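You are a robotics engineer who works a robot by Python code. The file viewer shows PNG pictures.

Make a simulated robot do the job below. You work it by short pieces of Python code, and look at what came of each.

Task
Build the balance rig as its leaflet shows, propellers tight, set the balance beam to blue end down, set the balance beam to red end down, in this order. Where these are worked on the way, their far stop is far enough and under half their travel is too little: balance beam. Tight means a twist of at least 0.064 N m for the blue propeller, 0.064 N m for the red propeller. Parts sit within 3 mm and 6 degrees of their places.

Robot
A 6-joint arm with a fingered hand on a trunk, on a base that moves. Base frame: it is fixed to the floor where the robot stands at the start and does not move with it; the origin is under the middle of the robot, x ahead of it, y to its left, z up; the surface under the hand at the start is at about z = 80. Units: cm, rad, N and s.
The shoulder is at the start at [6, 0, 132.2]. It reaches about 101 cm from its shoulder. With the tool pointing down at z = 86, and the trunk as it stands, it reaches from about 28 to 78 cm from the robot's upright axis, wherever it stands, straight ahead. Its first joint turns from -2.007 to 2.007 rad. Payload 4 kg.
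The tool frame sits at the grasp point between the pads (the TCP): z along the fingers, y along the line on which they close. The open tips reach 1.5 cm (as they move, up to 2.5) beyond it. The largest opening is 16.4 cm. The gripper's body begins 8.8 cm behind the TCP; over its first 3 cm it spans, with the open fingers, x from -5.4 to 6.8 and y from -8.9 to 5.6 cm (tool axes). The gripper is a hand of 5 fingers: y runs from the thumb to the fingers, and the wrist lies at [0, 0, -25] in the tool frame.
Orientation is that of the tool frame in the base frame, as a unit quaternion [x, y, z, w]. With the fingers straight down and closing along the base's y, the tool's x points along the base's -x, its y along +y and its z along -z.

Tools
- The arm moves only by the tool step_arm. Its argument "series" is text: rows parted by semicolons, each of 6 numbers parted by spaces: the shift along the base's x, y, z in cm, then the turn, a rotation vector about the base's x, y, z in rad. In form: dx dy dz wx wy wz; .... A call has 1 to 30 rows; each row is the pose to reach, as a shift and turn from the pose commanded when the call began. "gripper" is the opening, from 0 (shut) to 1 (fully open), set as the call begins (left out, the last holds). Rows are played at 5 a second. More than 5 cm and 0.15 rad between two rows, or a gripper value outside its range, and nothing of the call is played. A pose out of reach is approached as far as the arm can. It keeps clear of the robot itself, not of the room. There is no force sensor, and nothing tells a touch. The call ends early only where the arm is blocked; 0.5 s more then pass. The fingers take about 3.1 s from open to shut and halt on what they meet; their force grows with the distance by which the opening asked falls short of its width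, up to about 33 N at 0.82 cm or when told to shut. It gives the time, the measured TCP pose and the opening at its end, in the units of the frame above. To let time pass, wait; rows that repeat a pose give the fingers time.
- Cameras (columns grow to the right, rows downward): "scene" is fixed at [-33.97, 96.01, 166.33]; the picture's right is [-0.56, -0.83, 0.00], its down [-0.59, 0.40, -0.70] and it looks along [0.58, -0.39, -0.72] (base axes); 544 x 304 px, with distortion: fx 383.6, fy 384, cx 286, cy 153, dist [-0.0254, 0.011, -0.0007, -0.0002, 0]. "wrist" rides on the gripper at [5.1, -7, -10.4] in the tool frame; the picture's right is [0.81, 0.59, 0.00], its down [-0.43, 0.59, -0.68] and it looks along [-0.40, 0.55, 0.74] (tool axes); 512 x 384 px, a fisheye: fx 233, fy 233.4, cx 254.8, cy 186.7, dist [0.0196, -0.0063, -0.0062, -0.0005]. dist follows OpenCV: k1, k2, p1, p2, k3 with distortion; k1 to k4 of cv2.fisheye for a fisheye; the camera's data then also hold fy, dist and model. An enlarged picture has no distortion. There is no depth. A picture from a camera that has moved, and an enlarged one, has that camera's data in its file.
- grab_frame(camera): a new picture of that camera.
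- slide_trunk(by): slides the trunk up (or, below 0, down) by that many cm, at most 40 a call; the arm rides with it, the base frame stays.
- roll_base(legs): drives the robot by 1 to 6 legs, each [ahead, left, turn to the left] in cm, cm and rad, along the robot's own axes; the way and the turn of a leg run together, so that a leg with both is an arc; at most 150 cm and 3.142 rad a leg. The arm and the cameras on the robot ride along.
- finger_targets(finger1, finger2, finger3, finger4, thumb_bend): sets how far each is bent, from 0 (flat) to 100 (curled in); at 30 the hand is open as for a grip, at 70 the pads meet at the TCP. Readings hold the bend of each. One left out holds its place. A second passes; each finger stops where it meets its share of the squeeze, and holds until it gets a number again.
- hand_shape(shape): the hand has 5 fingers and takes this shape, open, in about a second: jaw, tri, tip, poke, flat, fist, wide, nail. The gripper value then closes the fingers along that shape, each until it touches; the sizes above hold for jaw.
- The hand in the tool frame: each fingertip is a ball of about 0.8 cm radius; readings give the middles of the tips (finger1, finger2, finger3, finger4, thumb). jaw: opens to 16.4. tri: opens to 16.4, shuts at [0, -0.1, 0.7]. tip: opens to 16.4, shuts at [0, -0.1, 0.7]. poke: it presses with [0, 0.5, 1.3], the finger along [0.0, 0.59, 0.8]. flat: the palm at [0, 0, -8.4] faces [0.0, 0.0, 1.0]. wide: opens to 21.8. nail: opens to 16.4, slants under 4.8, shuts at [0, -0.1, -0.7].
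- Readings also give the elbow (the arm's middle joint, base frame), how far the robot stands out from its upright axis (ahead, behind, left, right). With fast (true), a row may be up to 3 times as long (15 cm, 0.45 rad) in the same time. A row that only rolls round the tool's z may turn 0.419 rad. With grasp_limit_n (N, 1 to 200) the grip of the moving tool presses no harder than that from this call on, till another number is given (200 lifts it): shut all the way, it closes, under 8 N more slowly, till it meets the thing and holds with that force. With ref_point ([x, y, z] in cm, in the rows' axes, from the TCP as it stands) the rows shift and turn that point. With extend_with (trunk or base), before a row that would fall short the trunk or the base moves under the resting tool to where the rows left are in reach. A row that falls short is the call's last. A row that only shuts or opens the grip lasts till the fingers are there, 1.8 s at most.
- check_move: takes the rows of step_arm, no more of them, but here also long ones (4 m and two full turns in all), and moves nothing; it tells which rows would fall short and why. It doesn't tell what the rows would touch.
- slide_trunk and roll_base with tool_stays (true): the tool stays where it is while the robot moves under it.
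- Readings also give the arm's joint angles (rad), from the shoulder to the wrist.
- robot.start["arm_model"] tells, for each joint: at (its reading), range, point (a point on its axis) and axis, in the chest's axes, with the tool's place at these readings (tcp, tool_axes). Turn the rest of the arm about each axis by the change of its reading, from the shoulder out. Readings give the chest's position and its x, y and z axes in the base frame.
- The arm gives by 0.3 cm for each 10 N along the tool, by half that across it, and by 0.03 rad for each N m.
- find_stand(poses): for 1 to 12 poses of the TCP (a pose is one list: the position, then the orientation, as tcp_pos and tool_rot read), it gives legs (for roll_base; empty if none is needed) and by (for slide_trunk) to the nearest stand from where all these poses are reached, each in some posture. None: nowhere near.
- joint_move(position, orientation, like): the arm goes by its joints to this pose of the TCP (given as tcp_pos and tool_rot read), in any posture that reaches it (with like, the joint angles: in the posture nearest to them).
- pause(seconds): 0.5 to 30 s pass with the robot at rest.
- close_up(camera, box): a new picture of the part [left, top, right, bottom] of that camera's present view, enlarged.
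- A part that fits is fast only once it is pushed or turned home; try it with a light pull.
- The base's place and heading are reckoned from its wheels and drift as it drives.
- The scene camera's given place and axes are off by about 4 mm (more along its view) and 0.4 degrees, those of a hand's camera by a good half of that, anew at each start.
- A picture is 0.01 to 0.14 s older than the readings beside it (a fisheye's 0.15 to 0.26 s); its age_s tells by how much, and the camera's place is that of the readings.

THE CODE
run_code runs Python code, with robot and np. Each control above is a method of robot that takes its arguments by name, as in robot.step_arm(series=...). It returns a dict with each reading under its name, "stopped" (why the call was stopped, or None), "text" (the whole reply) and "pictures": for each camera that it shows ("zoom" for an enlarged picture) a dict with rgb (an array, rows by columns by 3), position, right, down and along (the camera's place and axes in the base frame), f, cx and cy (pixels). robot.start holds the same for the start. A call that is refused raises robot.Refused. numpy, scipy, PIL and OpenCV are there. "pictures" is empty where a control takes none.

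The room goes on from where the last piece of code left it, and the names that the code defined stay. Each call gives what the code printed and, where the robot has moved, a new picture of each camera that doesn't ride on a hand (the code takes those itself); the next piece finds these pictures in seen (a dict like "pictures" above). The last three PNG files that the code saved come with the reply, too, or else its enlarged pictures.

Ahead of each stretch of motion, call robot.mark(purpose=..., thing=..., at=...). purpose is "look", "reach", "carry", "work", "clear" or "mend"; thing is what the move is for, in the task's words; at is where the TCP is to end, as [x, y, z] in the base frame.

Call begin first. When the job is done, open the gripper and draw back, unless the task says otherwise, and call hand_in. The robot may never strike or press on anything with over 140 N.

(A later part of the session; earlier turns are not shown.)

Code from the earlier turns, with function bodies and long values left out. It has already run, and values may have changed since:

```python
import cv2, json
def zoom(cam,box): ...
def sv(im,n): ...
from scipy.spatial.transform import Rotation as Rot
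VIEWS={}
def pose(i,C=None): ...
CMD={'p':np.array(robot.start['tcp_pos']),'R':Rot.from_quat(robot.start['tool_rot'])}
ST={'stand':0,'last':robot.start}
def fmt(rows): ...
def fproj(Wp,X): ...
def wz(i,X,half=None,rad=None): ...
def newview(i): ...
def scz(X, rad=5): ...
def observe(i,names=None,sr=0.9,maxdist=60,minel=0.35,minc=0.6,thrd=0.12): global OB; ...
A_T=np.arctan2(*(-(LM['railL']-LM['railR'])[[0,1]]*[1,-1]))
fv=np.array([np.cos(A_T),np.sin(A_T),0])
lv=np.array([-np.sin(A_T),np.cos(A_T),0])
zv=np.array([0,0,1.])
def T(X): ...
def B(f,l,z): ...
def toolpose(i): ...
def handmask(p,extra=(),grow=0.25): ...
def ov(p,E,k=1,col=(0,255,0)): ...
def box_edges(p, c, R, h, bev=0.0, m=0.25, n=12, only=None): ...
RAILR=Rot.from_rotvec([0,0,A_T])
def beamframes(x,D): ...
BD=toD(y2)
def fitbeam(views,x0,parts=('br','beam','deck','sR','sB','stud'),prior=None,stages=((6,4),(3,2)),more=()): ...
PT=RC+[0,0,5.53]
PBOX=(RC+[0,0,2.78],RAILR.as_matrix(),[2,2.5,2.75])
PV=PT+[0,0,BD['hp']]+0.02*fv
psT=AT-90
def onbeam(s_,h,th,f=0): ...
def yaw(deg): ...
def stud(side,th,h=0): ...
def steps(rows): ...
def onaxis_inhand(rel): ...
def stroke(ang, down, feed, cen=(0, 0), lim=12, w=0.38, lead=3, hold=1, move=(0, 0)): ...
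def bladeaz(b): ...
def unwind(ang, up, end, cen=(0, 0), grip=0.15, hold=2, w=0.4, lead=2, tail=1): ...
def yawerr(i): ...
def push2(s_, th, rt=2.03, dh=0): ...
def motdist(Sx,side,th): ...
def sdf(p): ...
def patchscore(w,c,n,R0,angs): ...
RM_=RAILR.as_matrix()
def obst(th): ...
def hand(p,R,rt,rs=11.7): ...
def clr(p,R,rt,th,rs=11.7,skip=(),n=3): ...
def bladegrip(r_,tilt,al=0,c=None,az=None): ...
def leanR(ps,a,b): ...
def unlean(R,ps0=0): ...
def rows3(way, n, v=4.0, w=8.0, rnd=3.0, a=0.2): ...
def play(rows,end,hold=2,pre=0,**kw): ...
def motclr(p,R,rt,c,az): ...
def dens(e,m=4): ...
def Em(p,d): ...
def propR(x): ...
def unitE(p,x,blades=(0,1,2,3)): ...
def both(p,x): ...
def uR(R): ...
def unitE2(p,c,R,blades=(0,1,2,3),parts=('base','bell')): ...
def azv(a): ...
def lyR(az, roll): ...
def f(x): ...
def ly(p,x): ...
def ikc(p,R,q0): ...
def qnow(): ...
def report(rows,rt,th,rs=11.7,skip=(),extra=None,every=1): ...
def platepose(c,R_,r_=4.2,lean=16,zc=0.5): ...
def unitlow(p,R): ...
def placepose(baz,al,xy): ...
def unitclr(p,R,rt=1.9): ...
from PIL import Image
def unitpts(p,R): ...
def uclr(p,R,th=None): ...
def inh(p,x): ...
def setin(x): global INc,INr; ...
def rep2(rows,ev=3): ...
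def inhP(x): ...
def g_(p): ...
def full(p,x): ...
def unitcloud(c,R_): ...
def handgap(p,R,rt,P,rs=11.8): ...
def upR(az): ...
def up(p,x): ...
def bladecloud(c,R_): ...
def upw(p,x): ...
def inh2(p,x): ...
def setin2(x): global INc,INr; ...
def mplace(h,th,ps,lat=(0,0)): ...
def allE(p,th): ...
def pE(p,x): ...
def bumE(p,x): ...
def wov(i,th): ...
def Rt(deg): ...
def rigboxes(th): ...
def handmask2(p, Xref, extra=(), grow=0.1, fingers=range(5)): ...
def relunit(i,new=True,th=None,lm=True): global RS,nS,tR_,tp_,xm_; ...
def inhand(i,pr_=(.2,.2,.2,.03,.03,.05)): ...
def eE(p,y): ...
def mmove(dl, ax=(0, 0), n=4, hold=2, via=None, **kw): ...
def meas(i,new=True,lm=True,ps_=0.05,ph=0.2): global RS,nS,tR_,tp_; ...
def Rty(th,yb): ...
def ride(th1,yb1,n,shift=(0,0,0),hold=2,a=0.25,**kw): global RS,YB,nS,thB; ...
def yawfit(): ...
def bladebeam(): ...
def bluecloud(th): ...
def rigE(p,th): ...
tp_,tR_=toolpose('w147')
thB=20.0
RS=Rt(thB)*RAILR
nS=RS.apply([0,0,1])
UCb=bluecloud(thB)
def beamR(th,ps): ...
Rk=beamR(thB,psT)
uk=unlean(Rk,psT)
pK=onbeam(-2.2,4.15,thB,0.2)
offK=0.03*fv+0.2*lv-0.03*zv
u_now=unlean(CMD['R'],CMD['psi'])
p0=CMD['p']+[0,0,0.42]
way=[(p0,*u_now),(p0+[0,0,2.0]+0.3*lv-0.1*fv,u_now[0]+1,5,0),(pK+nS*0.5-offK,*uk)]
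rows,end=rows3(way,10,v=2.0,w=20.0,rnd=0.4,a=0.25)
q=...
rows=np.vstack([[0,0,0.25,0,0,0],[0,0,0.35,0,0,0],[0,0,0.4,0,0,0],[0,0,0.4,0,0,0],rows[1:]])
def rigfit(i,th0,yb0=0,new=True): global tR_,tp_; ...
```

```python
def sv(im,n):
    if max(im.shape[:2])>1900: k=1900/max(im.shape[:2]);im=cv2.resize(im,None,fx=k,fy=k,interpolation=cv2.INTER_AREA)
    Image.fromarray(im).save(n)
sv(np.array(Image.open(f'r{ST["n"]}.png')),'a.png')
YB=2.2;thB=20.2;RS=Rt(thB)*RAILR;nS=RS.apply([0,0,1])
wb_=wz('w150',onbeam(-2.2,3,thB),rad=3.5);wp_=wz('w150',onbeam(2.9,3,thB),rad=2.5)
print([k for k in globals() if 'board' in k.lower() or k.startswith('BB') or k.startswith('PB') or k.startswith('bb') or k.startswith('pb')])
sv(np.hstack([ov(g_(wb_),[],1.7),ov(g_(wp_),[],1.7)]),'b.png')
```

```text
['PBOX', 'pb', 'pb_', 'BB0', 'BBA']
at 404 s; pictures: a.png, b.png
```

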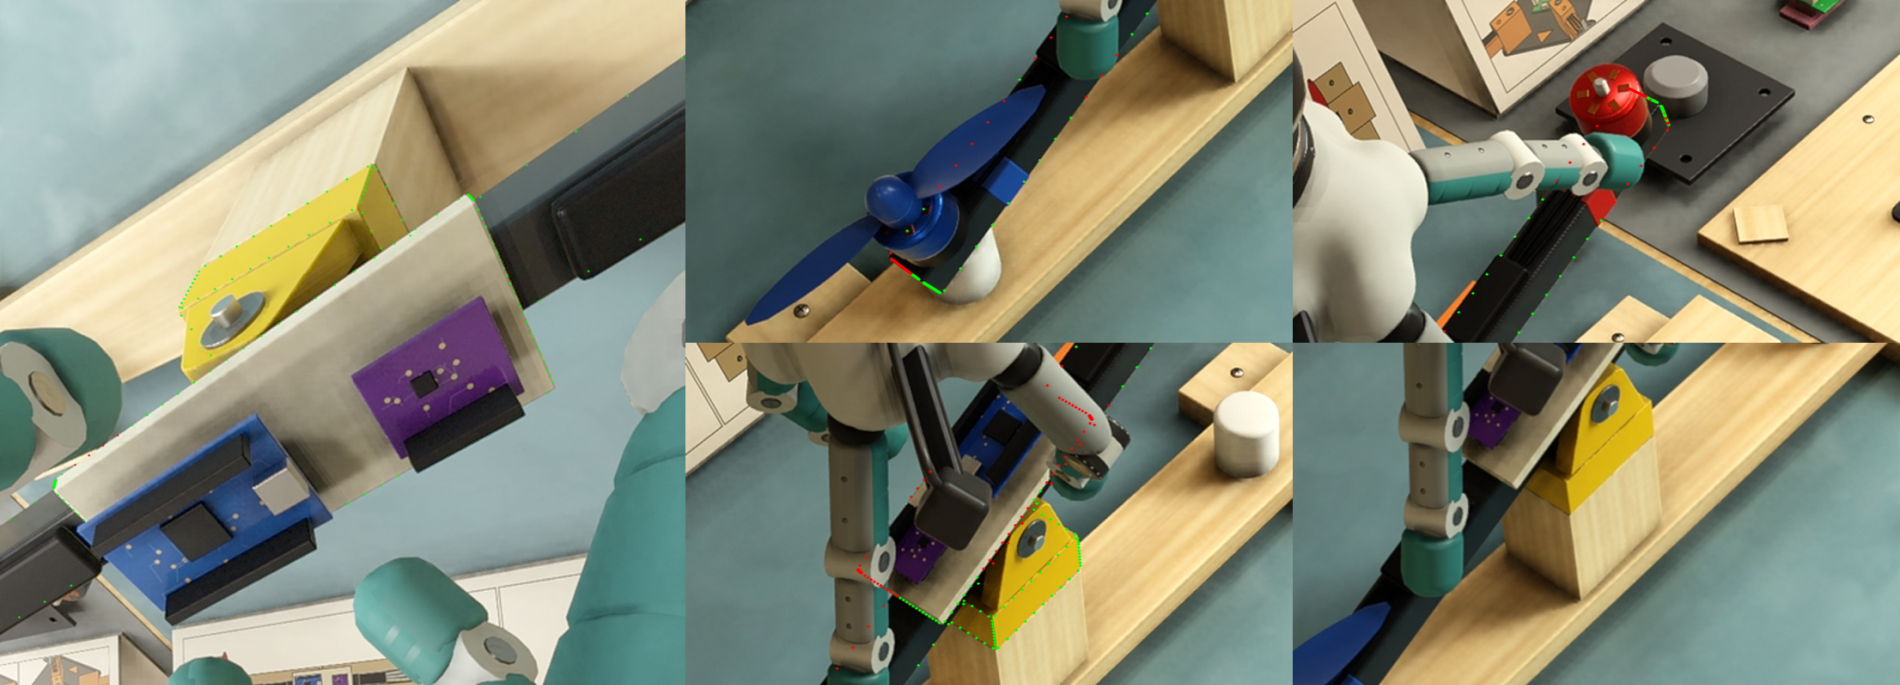

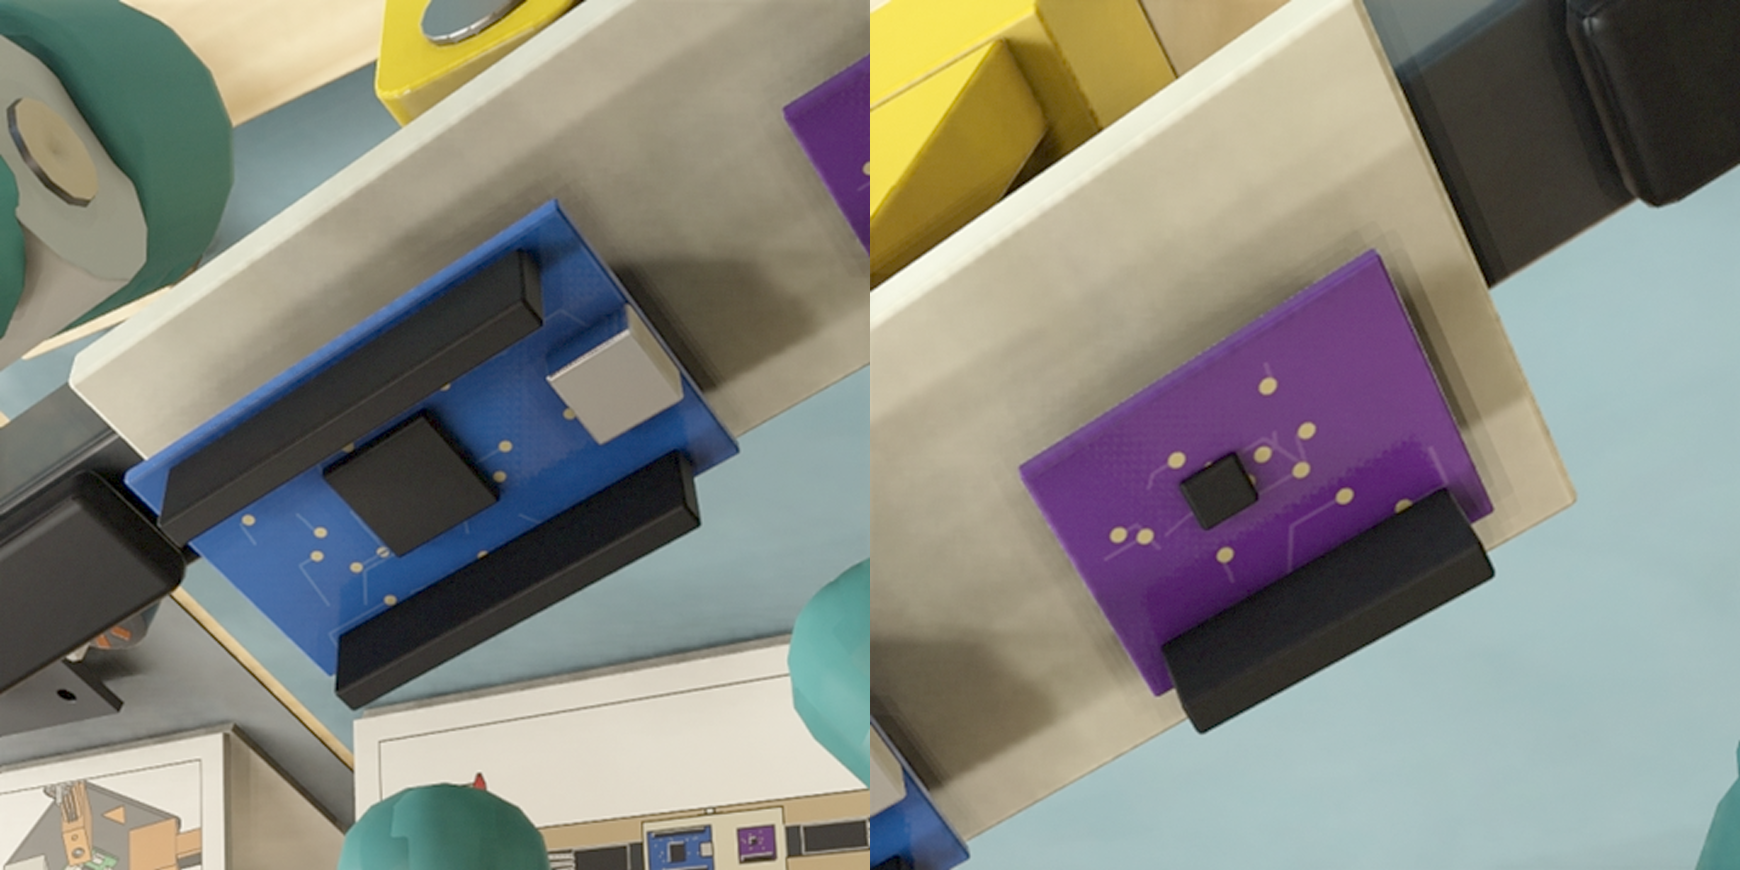

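```python
rows,end=rows3([(CMD['p']+RS.apply([-0.04,0,-0.42]),*uk)],2,a=0.3)
r=play(rows,end,hold=3,gripper=0.0,grasp_limit_n=24)
xb=rigfit('w151',20.2,2.2)
```

```text
t 405.9 tcp [24.14, 68.68, 97.26] err [-0.125 -0.017 -0.032] [ 6.67  -3.737 -2.778] open 2.51 stopped None
  q [-1.098, 0.808, 0.0, 1.796, -0.353, 0.805, 1.047] bend [0.0, 63.0, 63.0, 0.0, 64.0] chest [-8.48, 30.21, 132.13]
  tips [[11.18, -3.63, -0.81], [1.31, 1.83, 0.82], [-1.29, 1.89, 0.68], [-11.36, -3.61, -1.12], [0.0, -2.1, 0.63]]
pnp w151 [-0.039 -0.073  0.008] [-2.658  0.493  2.412] {'jsF': 0.02, 'footRF': 0.01, 'jsL': 0.01}
base [-0.021 -0.01   0.018] pivot [-0.029 -0.054  0.017] tilt about f,l [ 0.603 -0.107] yaw 1.8562892244061704 th 21.183568100776796
tool in beam [ 0.166 -2.105  4.208] tool-cmd [-0.013  0.275 -0.06 ]
at 406 s; pictures: scene, r2.png
```

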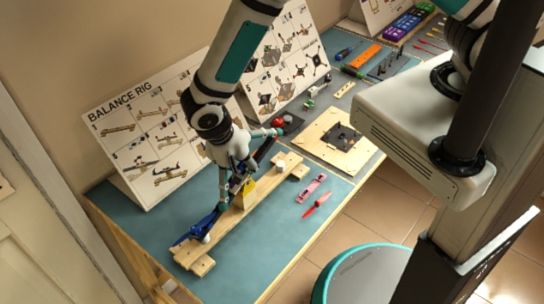

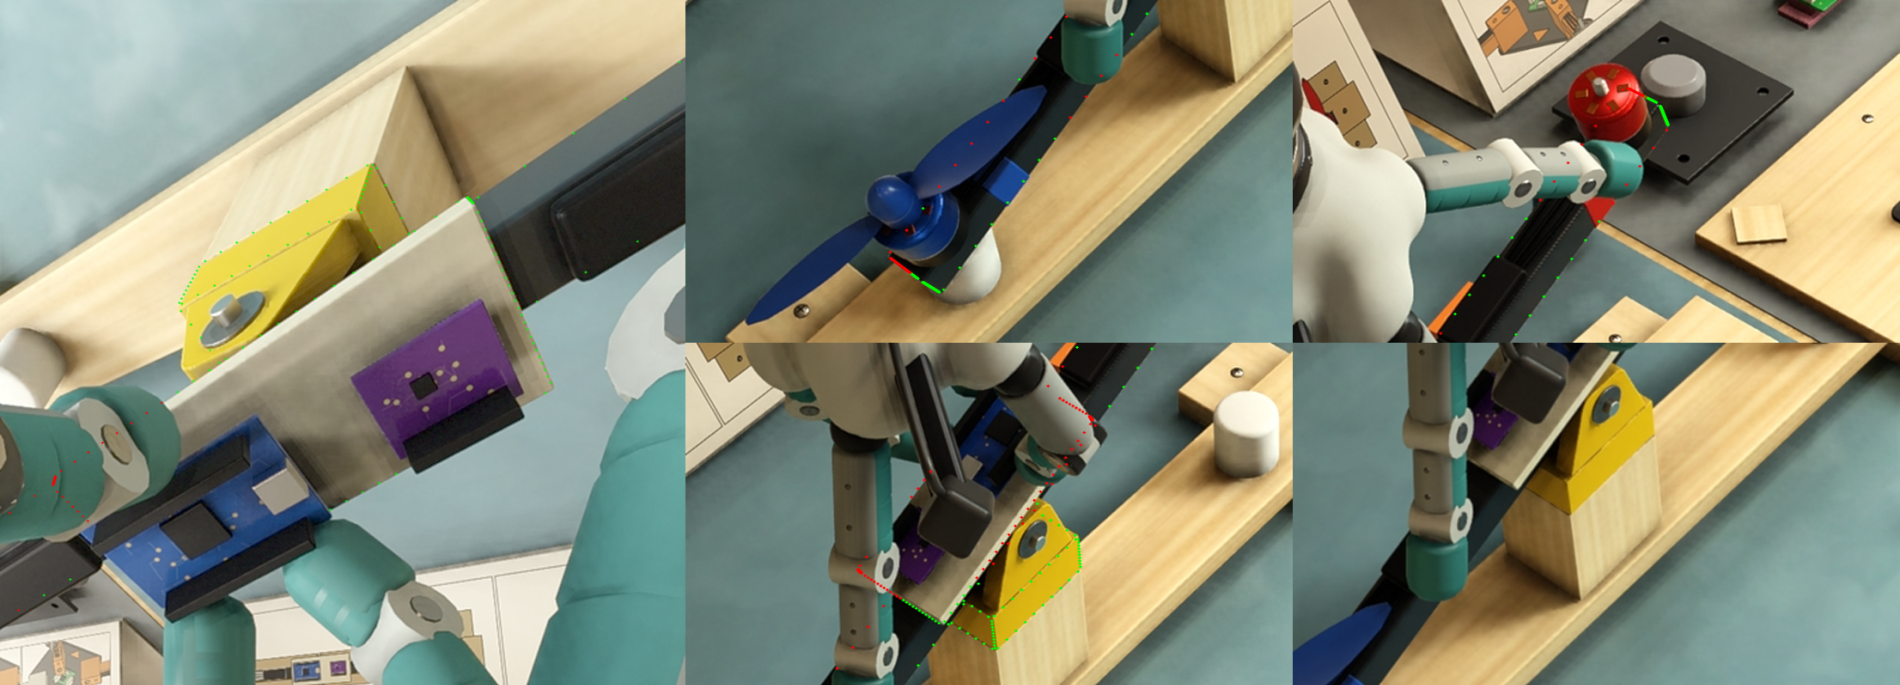

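```python
YB=2.0;thB=20.2;RS=Rt(thB)*RAILR
rows=[];off=tp_-CMD['p']
for u in(0.3,0.7,1.0):
    D=Rot.from_rotvec([0,0,np.radians(-2.2*u)]);p_=PV+D.apply(tp_-PV)-off+0.04*u*fv;rows.append(np.r_[p_-CMD['p'],D.as_rotvec()])
R_=D*CMD['R'];r=play(np.array(rows),(p_,R_,unlean(R_,CMD['psi'])[0]),hold=1,pre=2)
YB=0;RS=Rt(thB)*RAILR;nS=RS.apply([0,0,1]);uk=unlean(CMD['R'],CMD['psi'])
xb=rigfit('w152',20.2,0.5)
```

```text
t 407.6 tcp [24.34, 68.73, 97.29] err [ 0.055  0.033 -0.002] [ 6.37  -5.135  3.719] open 2.51 stopped None
  q [-1.094, 0.813, 0.0, 1.787, -0.339, 0.813, 1.059] bend [19.0, 65.0, 65.0, 27.0, 64.0] chest [-8.48, 30.2, 132.13]
  tips [[9.81, -3.23, 0.04], [1.1, 1.63, 0.58], [-0.95, 1.6, 0.58], [-9.02, -2.89, 0.48], [0.05, -1.92, 0.61]]
pnp w152 [ 0.015 -0.     0.012] [-1.129 -1.08   1.624] {'jsF': 0.0, 'footRF': 0.0, 'jsL': 0.01}
base [-0.066  0.01   0.09 ] pivot [-0.093  0.016  0.09 ] tilt about f,l [-0.088 -0.372] yaw 1.4305266943054211 th 20.68038498205608
tool in beam [ 0.263 -2.105  4.145] tool-cmd [-0.023  0.344 -0.045]
at 408 s; pictures: scene, r3.png
```

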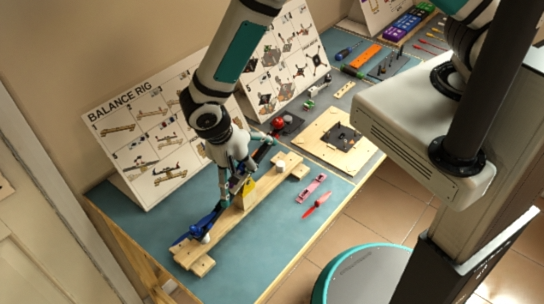

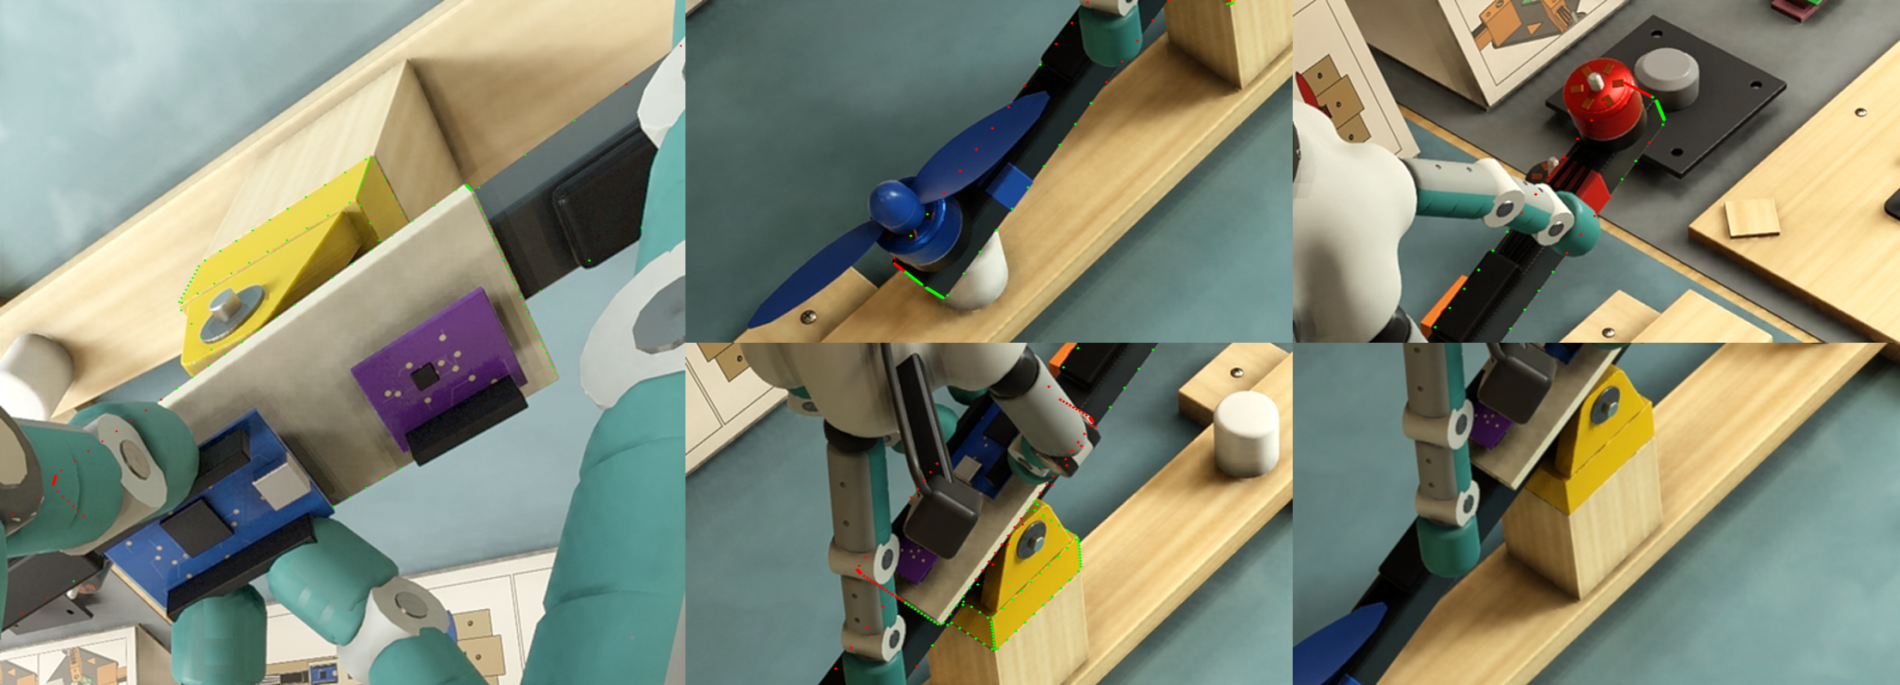

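```python
YB=1.3;thB=20.2;RS=Rt(thB)*RAILR
r=ride(17,0,4,shift=(0.06,0,0),hold=2)
uk=unlean(CMD['R'],CMD['psi'])
xb=rigfit('w153',17.5,0.2)
```

```text
t 408.9 tcp [24.43, 68.4, 97.15] err [ 0.022 -0.057 -0.108] [ 6.628 -9.448  2.327] open 2.49 stopped None
  q [-1.068, 0.789, 0.0, 1.824, -0.304, 0.754, 1.04] bend [26.0, 65.0, 65.0, 27.0, 64.0] chest [-8.49, 30.2, 132.13]
  tips [[9.03, -2.81, 0.45], [1.1, 1.63, 0.58], [-0.95, 1.6, 0.58], [-8.92, -2.97, 0.52], [0.1, -2.01, 0.61]]
pnp w153 [-0.051 -0.022 -0.021] [-0.8    1.417  1.705] {'jsF': 0.02, 'footRF': 0.01, 'jsL': 0.01}
base [ 0.023 -0.107 -0.047] pivot [ 0.029 -0.107 -0.047] tilt about f,l [-0.006  0.085] yaw 0.6830509697818892 th 18.020498691419686
tool in beam [ 0.228 -2.154  4.256] tool-cmd [ 0.049  0.249 -0.058]
at 409 s; pictures: scene, r4.png
```

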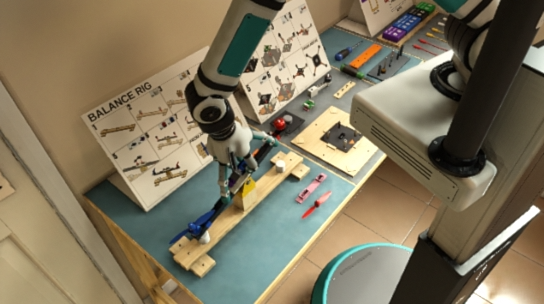

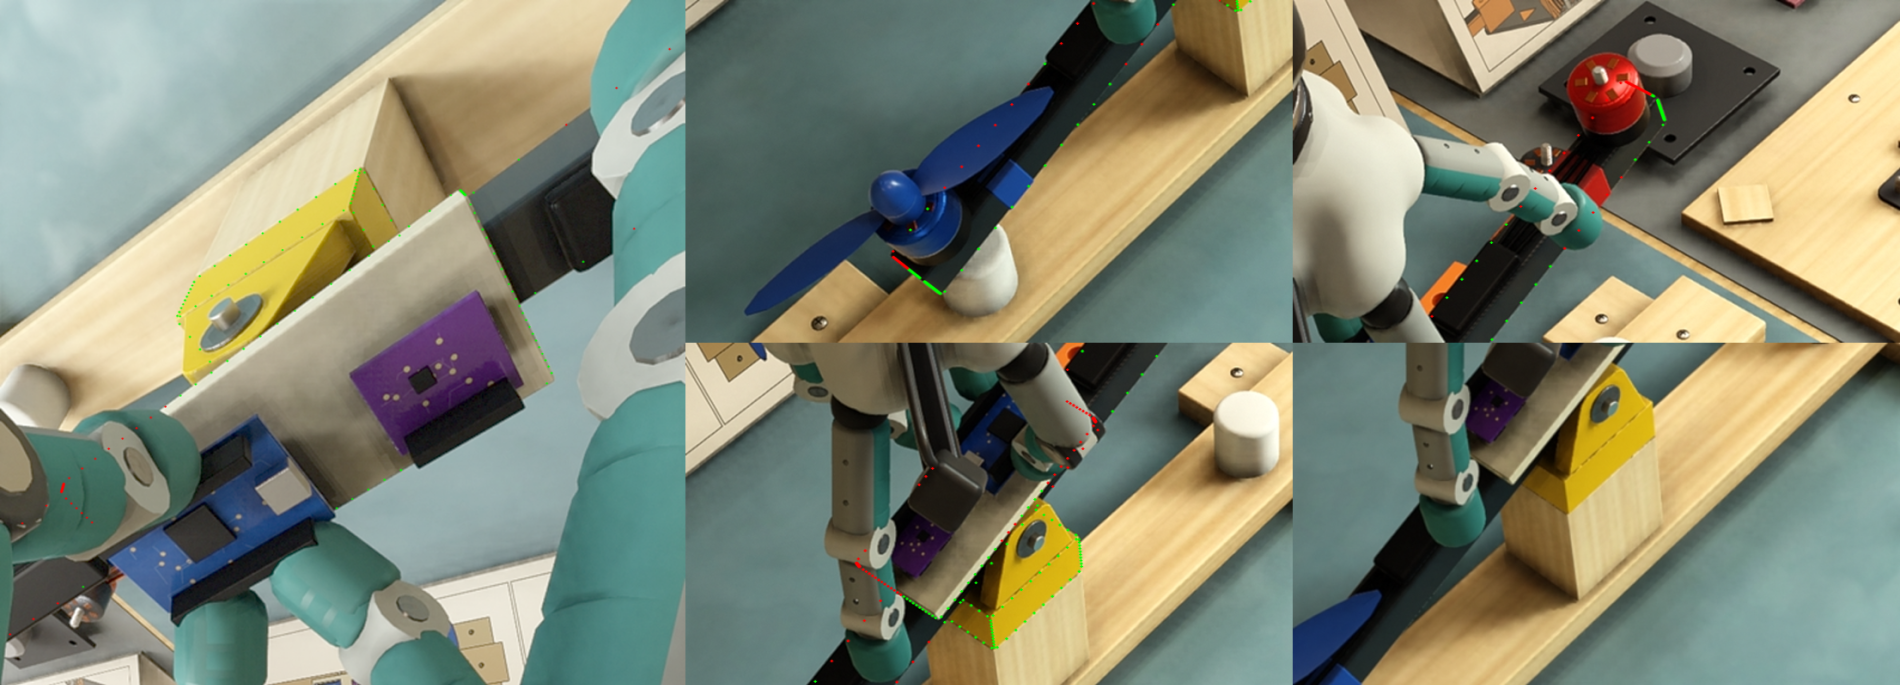

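```python
gK=T(np.array(r['tcp_pos']))-T(CMD['p'])
D=Rot.from_rotvec([0,0,np.radians(-0.8)]);R_=D*CMD['R'];uk=unlean(R_,CMD['psi']);pK0=CMD['p'].copy()
rows,end=rows3([(pK0-[0,0,0.05],*uk),(pK0-[0,0,1.05]+0.07*lv,*uk)],6,v=0.5,w=1.0,rnd=0.1,a=0.25)
r=play(rows,end,hold=2);print('give',T(np.array(r['tcp_pos']))-T(CMD['p'])-gK)
xb=rigfit('w154',17,0.2)
```

```text
t 410.7 tcp [24.38, 68.59, 97.13] err [-0.008  0.066  0.922] [ 2.242 -7.284  5.701] open 2.57 stopped None
  q [-1.07, 0.803, 0.0, 1.808, -0.3, 0.761, 1.047] bend [27.0, 66.0, 65.0, 27.0, 64.0] chest [-8.62, 30.03, 132.07]
  tips [[8.93, -2.84, 0.48], [0.83, 1.66, 0.49], [-1.12, 1.61, 0.65], [-8.92, -2.97, 0.52], [0.0, -1.96, 0.58]]
give [0.007 0.126 1.03 ]
pnp w154 [-0.022 -0.026  0.025] [-3.1   -0.517  0.255] {'jsF': 0.01, 'footRF': 0.01, 'jsL': 0.01}
base [-0.002 -0.021 -0.005] pivot [-0.004 -0.016 -0.005] tilt about f,l [-0.066 -0.025] yaw 0.33264328858693015 th 15.645183836718605
tool in beam [ 0.283 -1.949  4.073] tool-cmd [0.057 0.227 0.771]
at 411 s; pictures: scene, r5.png
```

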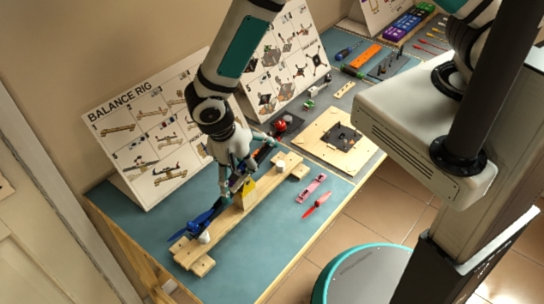

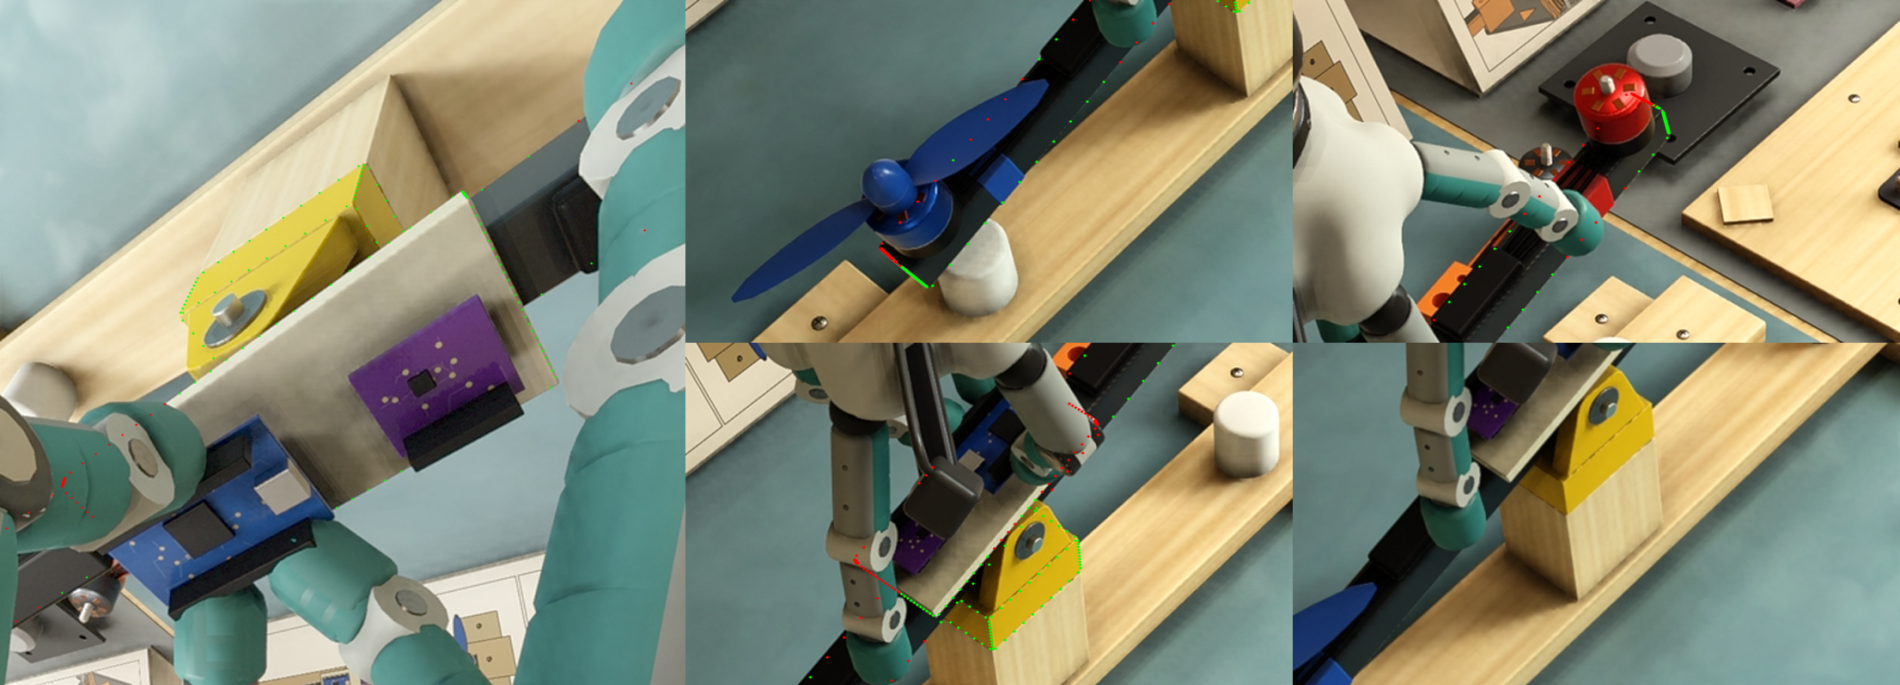

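```python
rows,end=rows3([(pK0+[0,0,0.22]-0.03*lv,*uk)],5,rnd=0.1,a=0.25)
r=play(rows,end,hold=2);print('give',T(np.array(r['tcp_pos']))-T(CMD['p'])-gK)
xb=rigfit('w155',17,0.2)
wj=wz('w155',B(40.85,61,88.4),rad=2.2);wk=wz('w155',B(40.85,61,83),rad=2.5)
sv(np.hstack([g_(wj)['rgb'],g_(wk)['rgb'],cv2.resize(scz(B(41.2,60,85.6),2)['rgb'],(907,512),interpolation=cv2.INTER_CUBIC)]),'b.png')
```

```text
t 412.2 tcp [24.43, 68.44, 97.31] err [ 0.013  0.012 -0.168] [ 3.864 -8.901  3.159] open 2.56 stopped None
  q [-1.066, 0.785, 0.0, 1.827, -0.3, 0.757, 1.045] bend [27.0, 65.0, 65.0, 27.0, 64.0] chest [-8.47, 30.17, 132.23]
  tips [[8.93, -2.84, 0.48], [1.05, 1.58, 0.6], [-1.02, 1.52, 0.64], [-8.92, -2.97, 0.52], [0.0, -1.96, 0.58]]
give [ 0.012  0.068 -0.06 ]
pnp w155 [-0.012  0.019 -0.019] [-0.818  0.121  2.307] {'jsF': 0.02, 'footRF': 0.01, 'jsL': 0.01}
base [-0.004 -0.155  0.175] pivot [ 0.006 -0.29   0.173] tilt about f,l [1.862 0.147] yaw -0.21942397749813422 th 19.908520351813607
tool in beam [ 0.22  -2.089  4.175] tool-cmd [ 0.011  0.131 -0.155]
at 412 s; pictures: scene, r6.png, b.png
```

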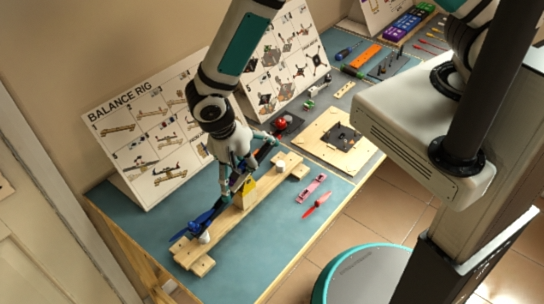

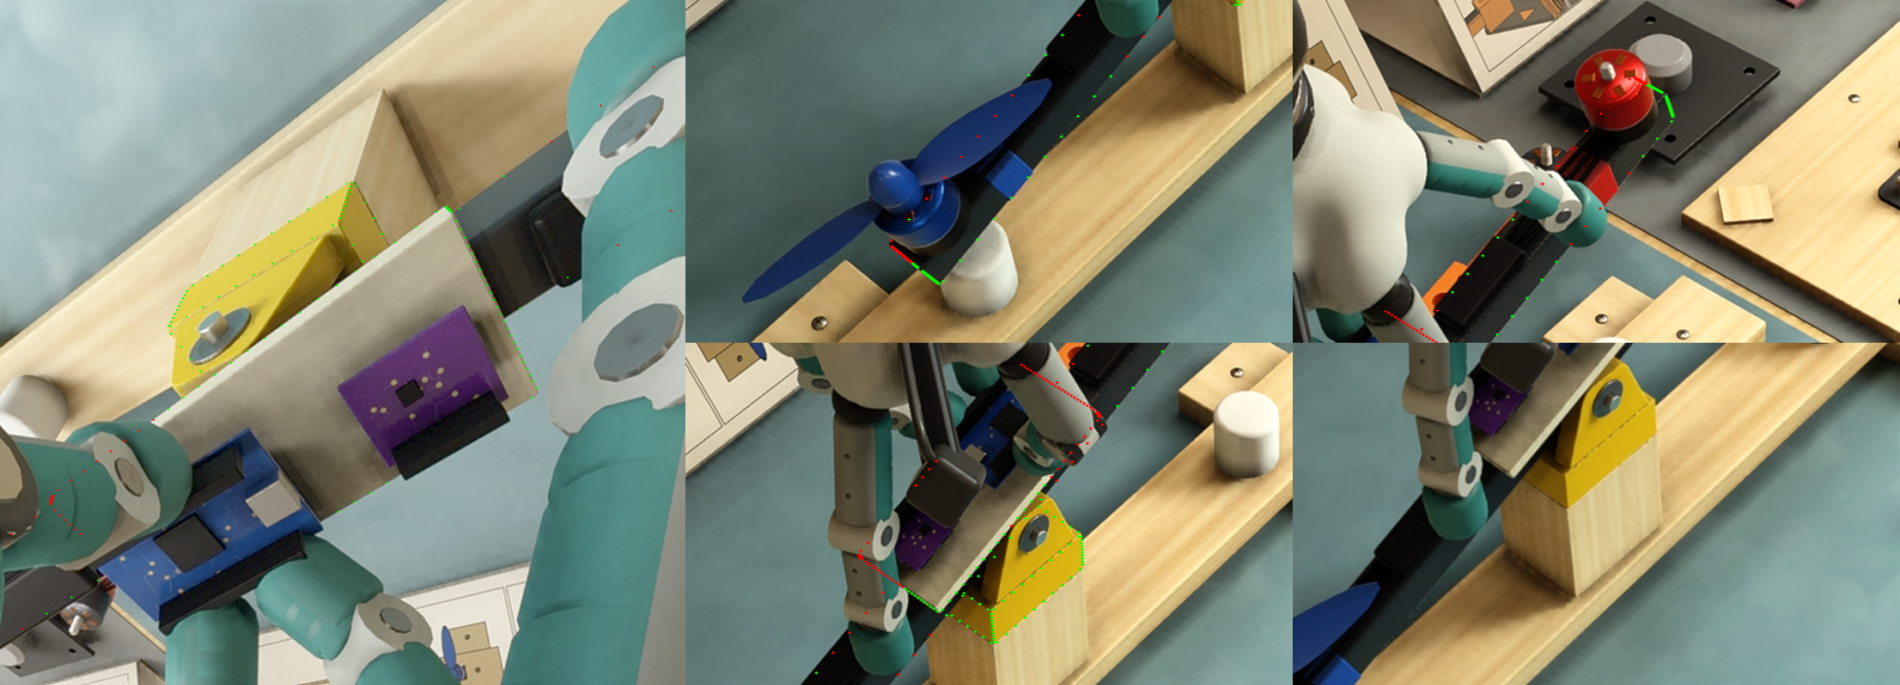

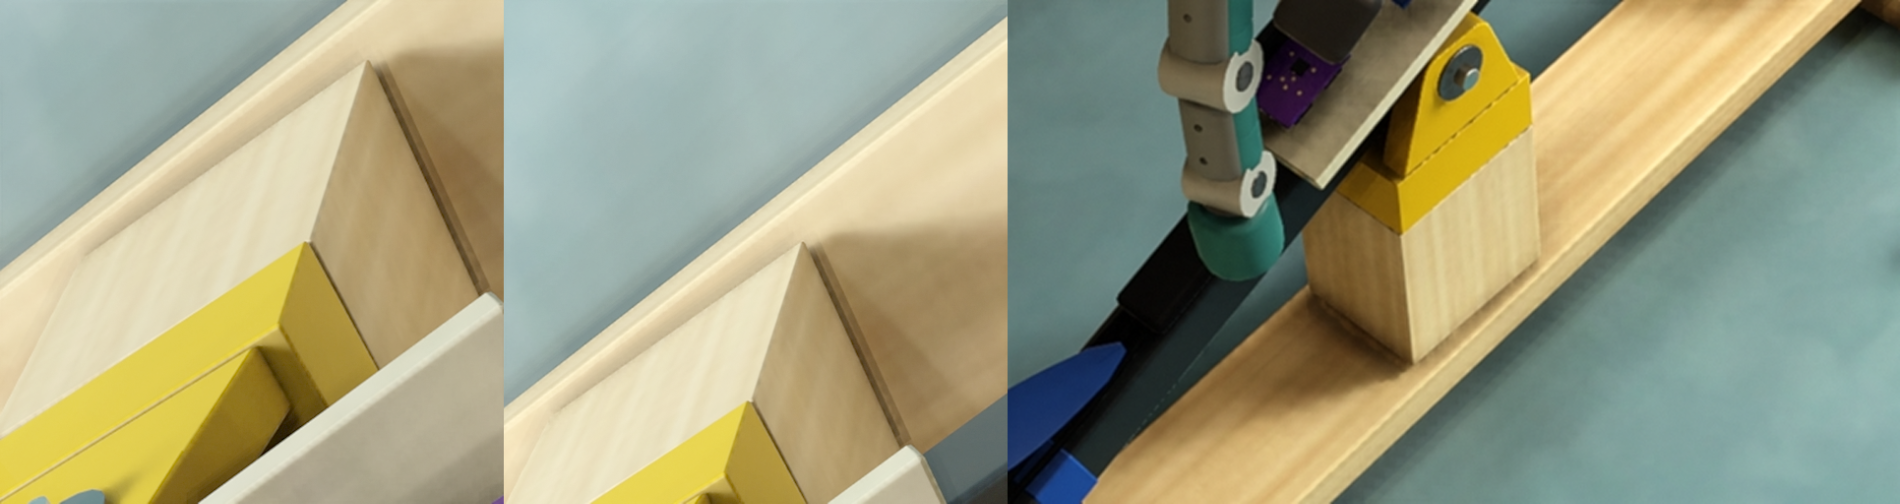

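```python
def wcrop(i,X,h=70,k=5):
    pos,R=pose(i);Wp=dict(position=pos,right=R[:,0],down=R[:,1],along=R[:,2]);c,a=fproj(Wp,X);im=VIEWS[i]['rgb'];x0=int(np.clip(c[0]-h,0,512-2*h));y0=int(np.clip(c[1]-h,0,384-2*h))
    im=cv2.resize(im[y0:y0+2*h,x0:x0+2*h],None,fx=k,fy=k,interpolation=cv2.INTER_CUBIC).copy()
    for e in box_edges(Wp,B(42.85,59.62,85.606),RM_,[1.99,2.505,2.753],n=8):
        for P_ in e:
            u,_=fproj(Wp,P_);cv2.circle(im,(int(((u[0]-x0)*k+2)*16),int(((u[1]-y0)*k+2)*16)),20,(0,255,0),-1,cv2.LINE_AA,4)
    cv2.putText(im,i,(10,30),0,1,(255,0,255),2);return im
sv(np.hstack([wcrop(i,B(42.85,59.62,85),75,6) for i in('w15','w16')]),'a.png')
L=zoom('scene',[84,45,254,215]);print(L['rgb'].shape)
sv(cv2.resize(L['rgb'],None,fx=2.5,fy=2.5,interpolation=cv2.INTER_CUBIC),'b.png')
for i in('w15','w16'): print(T(toolpose(i)[0]),T(VIEWS[i]['tcp']),T(VIEWS[i]['cmd']))
```

```text
(307, 544, 3)
[43.06  59.66  87.534] [43.005 59.346 87.59 ] [43.04  59.295 87.048]
[43.049 59.639 87.6  ] [43.104 59.295 87.75 ] [43.04  59.295 87.948]
at 412 s; pictures: a.png, b.png
```

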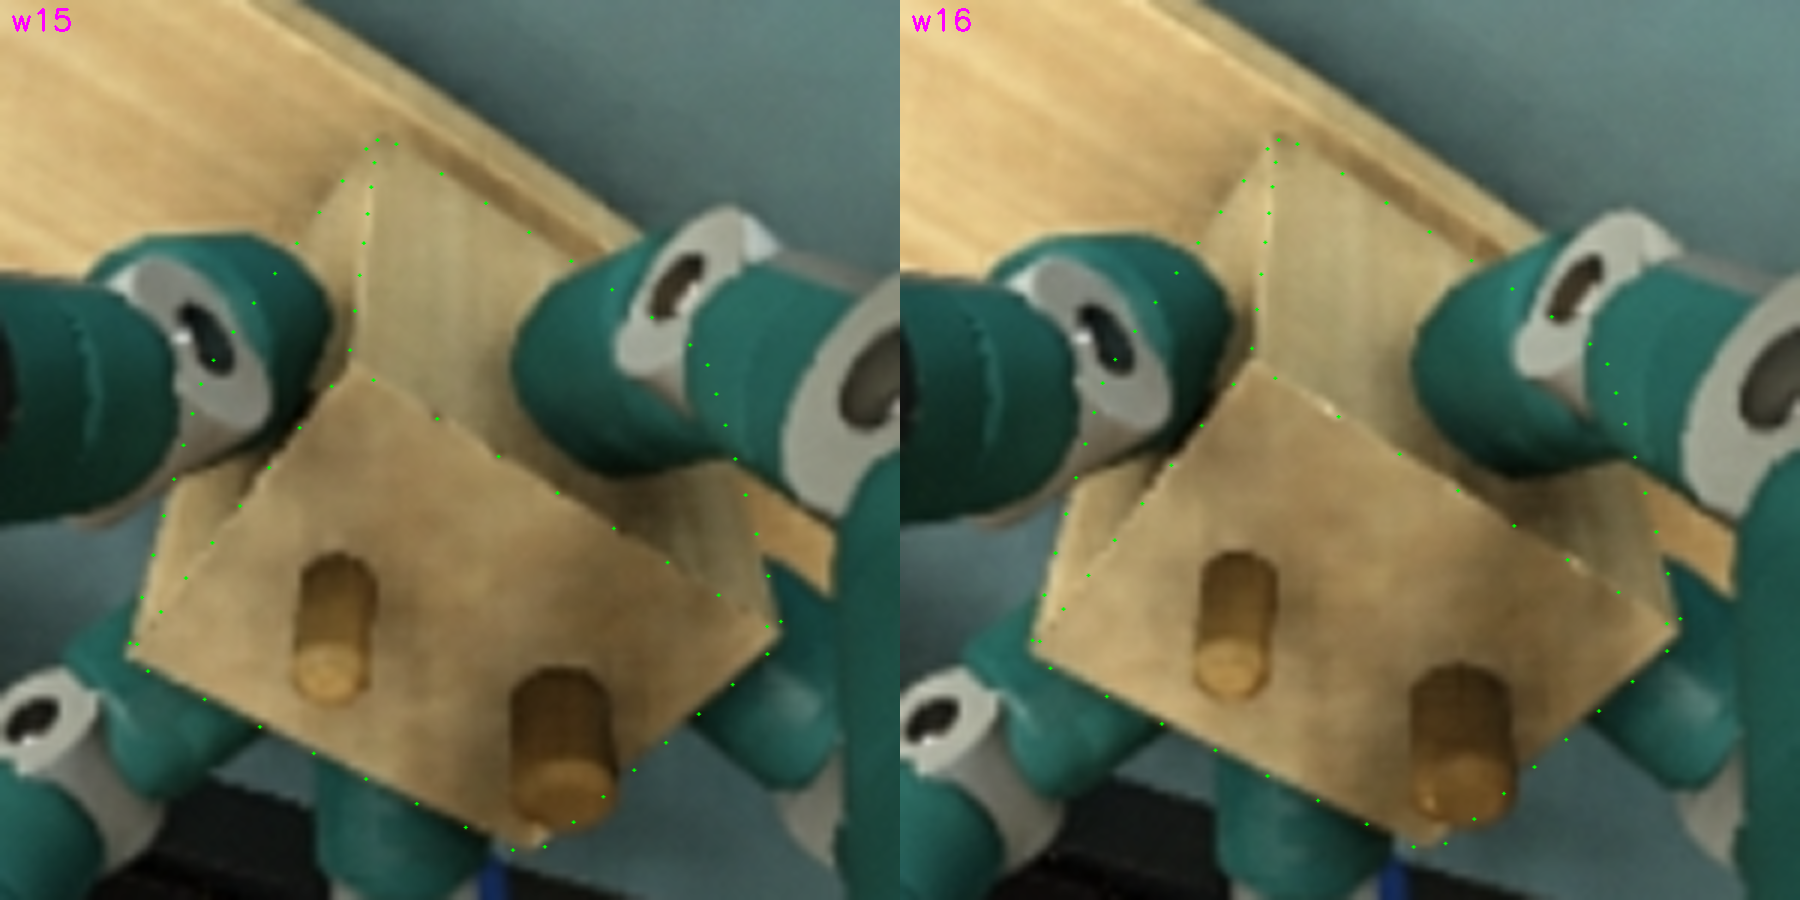

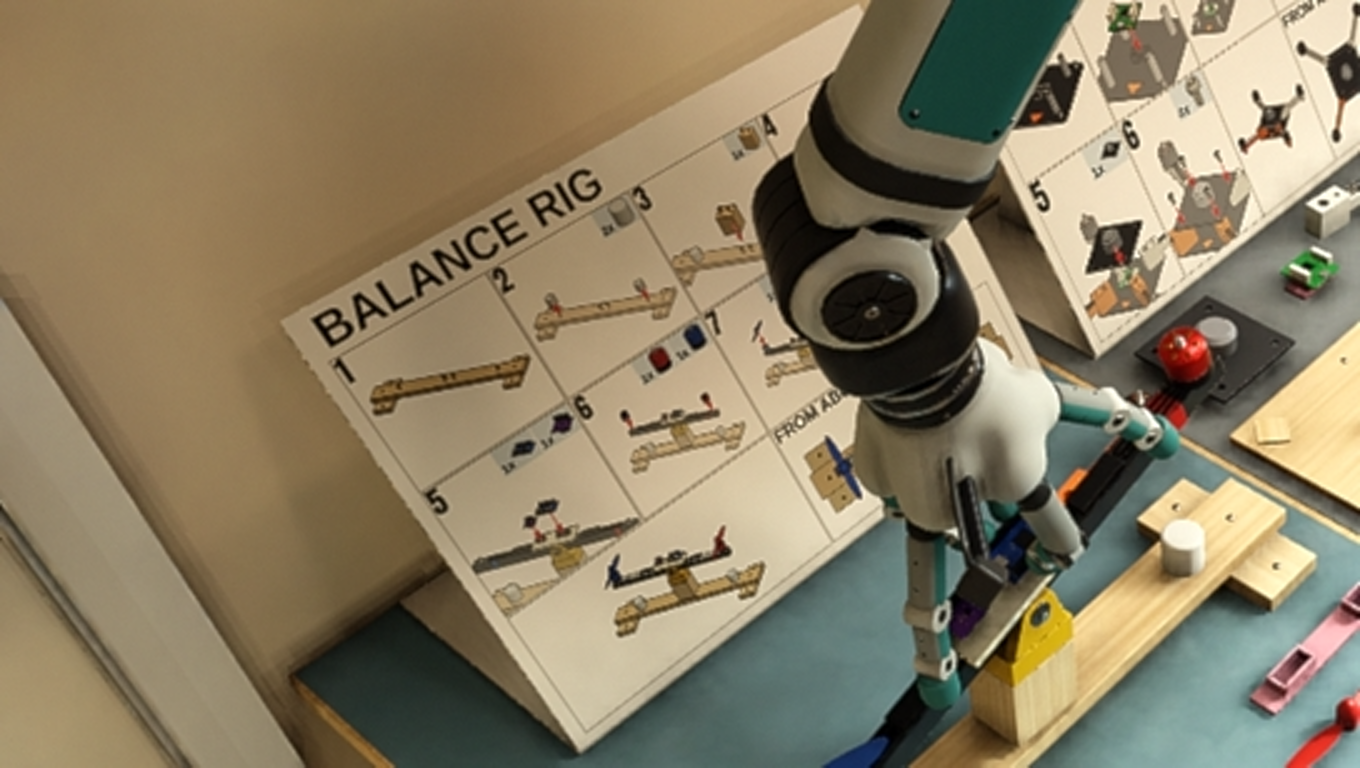

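```python
rows,end=rows3([(CMD['p']+[0,0,0.42]+0.26*lv,*uk)],3,rnd=0.1,a=0.25)
r=play(rows,end,hold=1);print('give',T(np.array(r['tcp_pos']))-T(CMD['p'])-gK)
def rigfit2(i,th0,yb0=0,dz=0,new=True):
    global PT,PV
    a,b=PT.copy(),PV.copy();PT=PT+[0,0,dz];PV=PV+[0,0,dz]
    try: xb=rigfit(i,th0,yb0,new)
    finally: PT,PV=a,b
    return xb
xb=rigfit2('w156',18,0,0.55)
wj=wz('w156',B(40.85,61,88.4),rad=2.2);wk=wz('w156',B(40.85,61,83),rad=2.5)
sv(np.hstack([g_(wj)['rgb'],g_(wk)['rgb'],cv2.resize(scz(B(41.2,60,85.6),2)['rgb'],(907,512),interpolation=cv2.INTER_CUBIC)]),'b.png')
```

```text
t 413.3 tcp [24.49, 68.69, 97.96] err [0.148 0.013 0.062] [ 3.864 -8.901  3.159] open 2.55 stopped None
  q [-1.07, 0.775, 0.0, 1.822, -0.295, 0.771, 1.042] bend [27.0, 65.0, 65.0, 27.0, 64.0] chest [-8.47, 30.15, 132.24]
  tips [[8.93, -2.84, 0.48], [1.02, 1.72, 0.57], [-1.02, 1.52, 0.64], [-8.92, -2.97, 0.52], [0.0, -1.96, 0.58]]
give [0.141 0.03  0.17 ]
pnp w156 [-0.038  0.034 -0.027] [-1.502  1.812  2.681] {'jsF': 0.02, 'footRF': 0.01, 'jsL': 0.01}
base [ 0.01  -0.045  0.247] pivot [ 0.019 -0.093  0.247] tilt about f,l [0.655 0.121] yaw -0.7992157786934707 th 20.35432428900893
tool in beam [ 0.266 -2.105  4.1  ] tool-cmd [0.062 0.158 0.002]
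at 413 s; pictures: scene, r7.png, b.png
```

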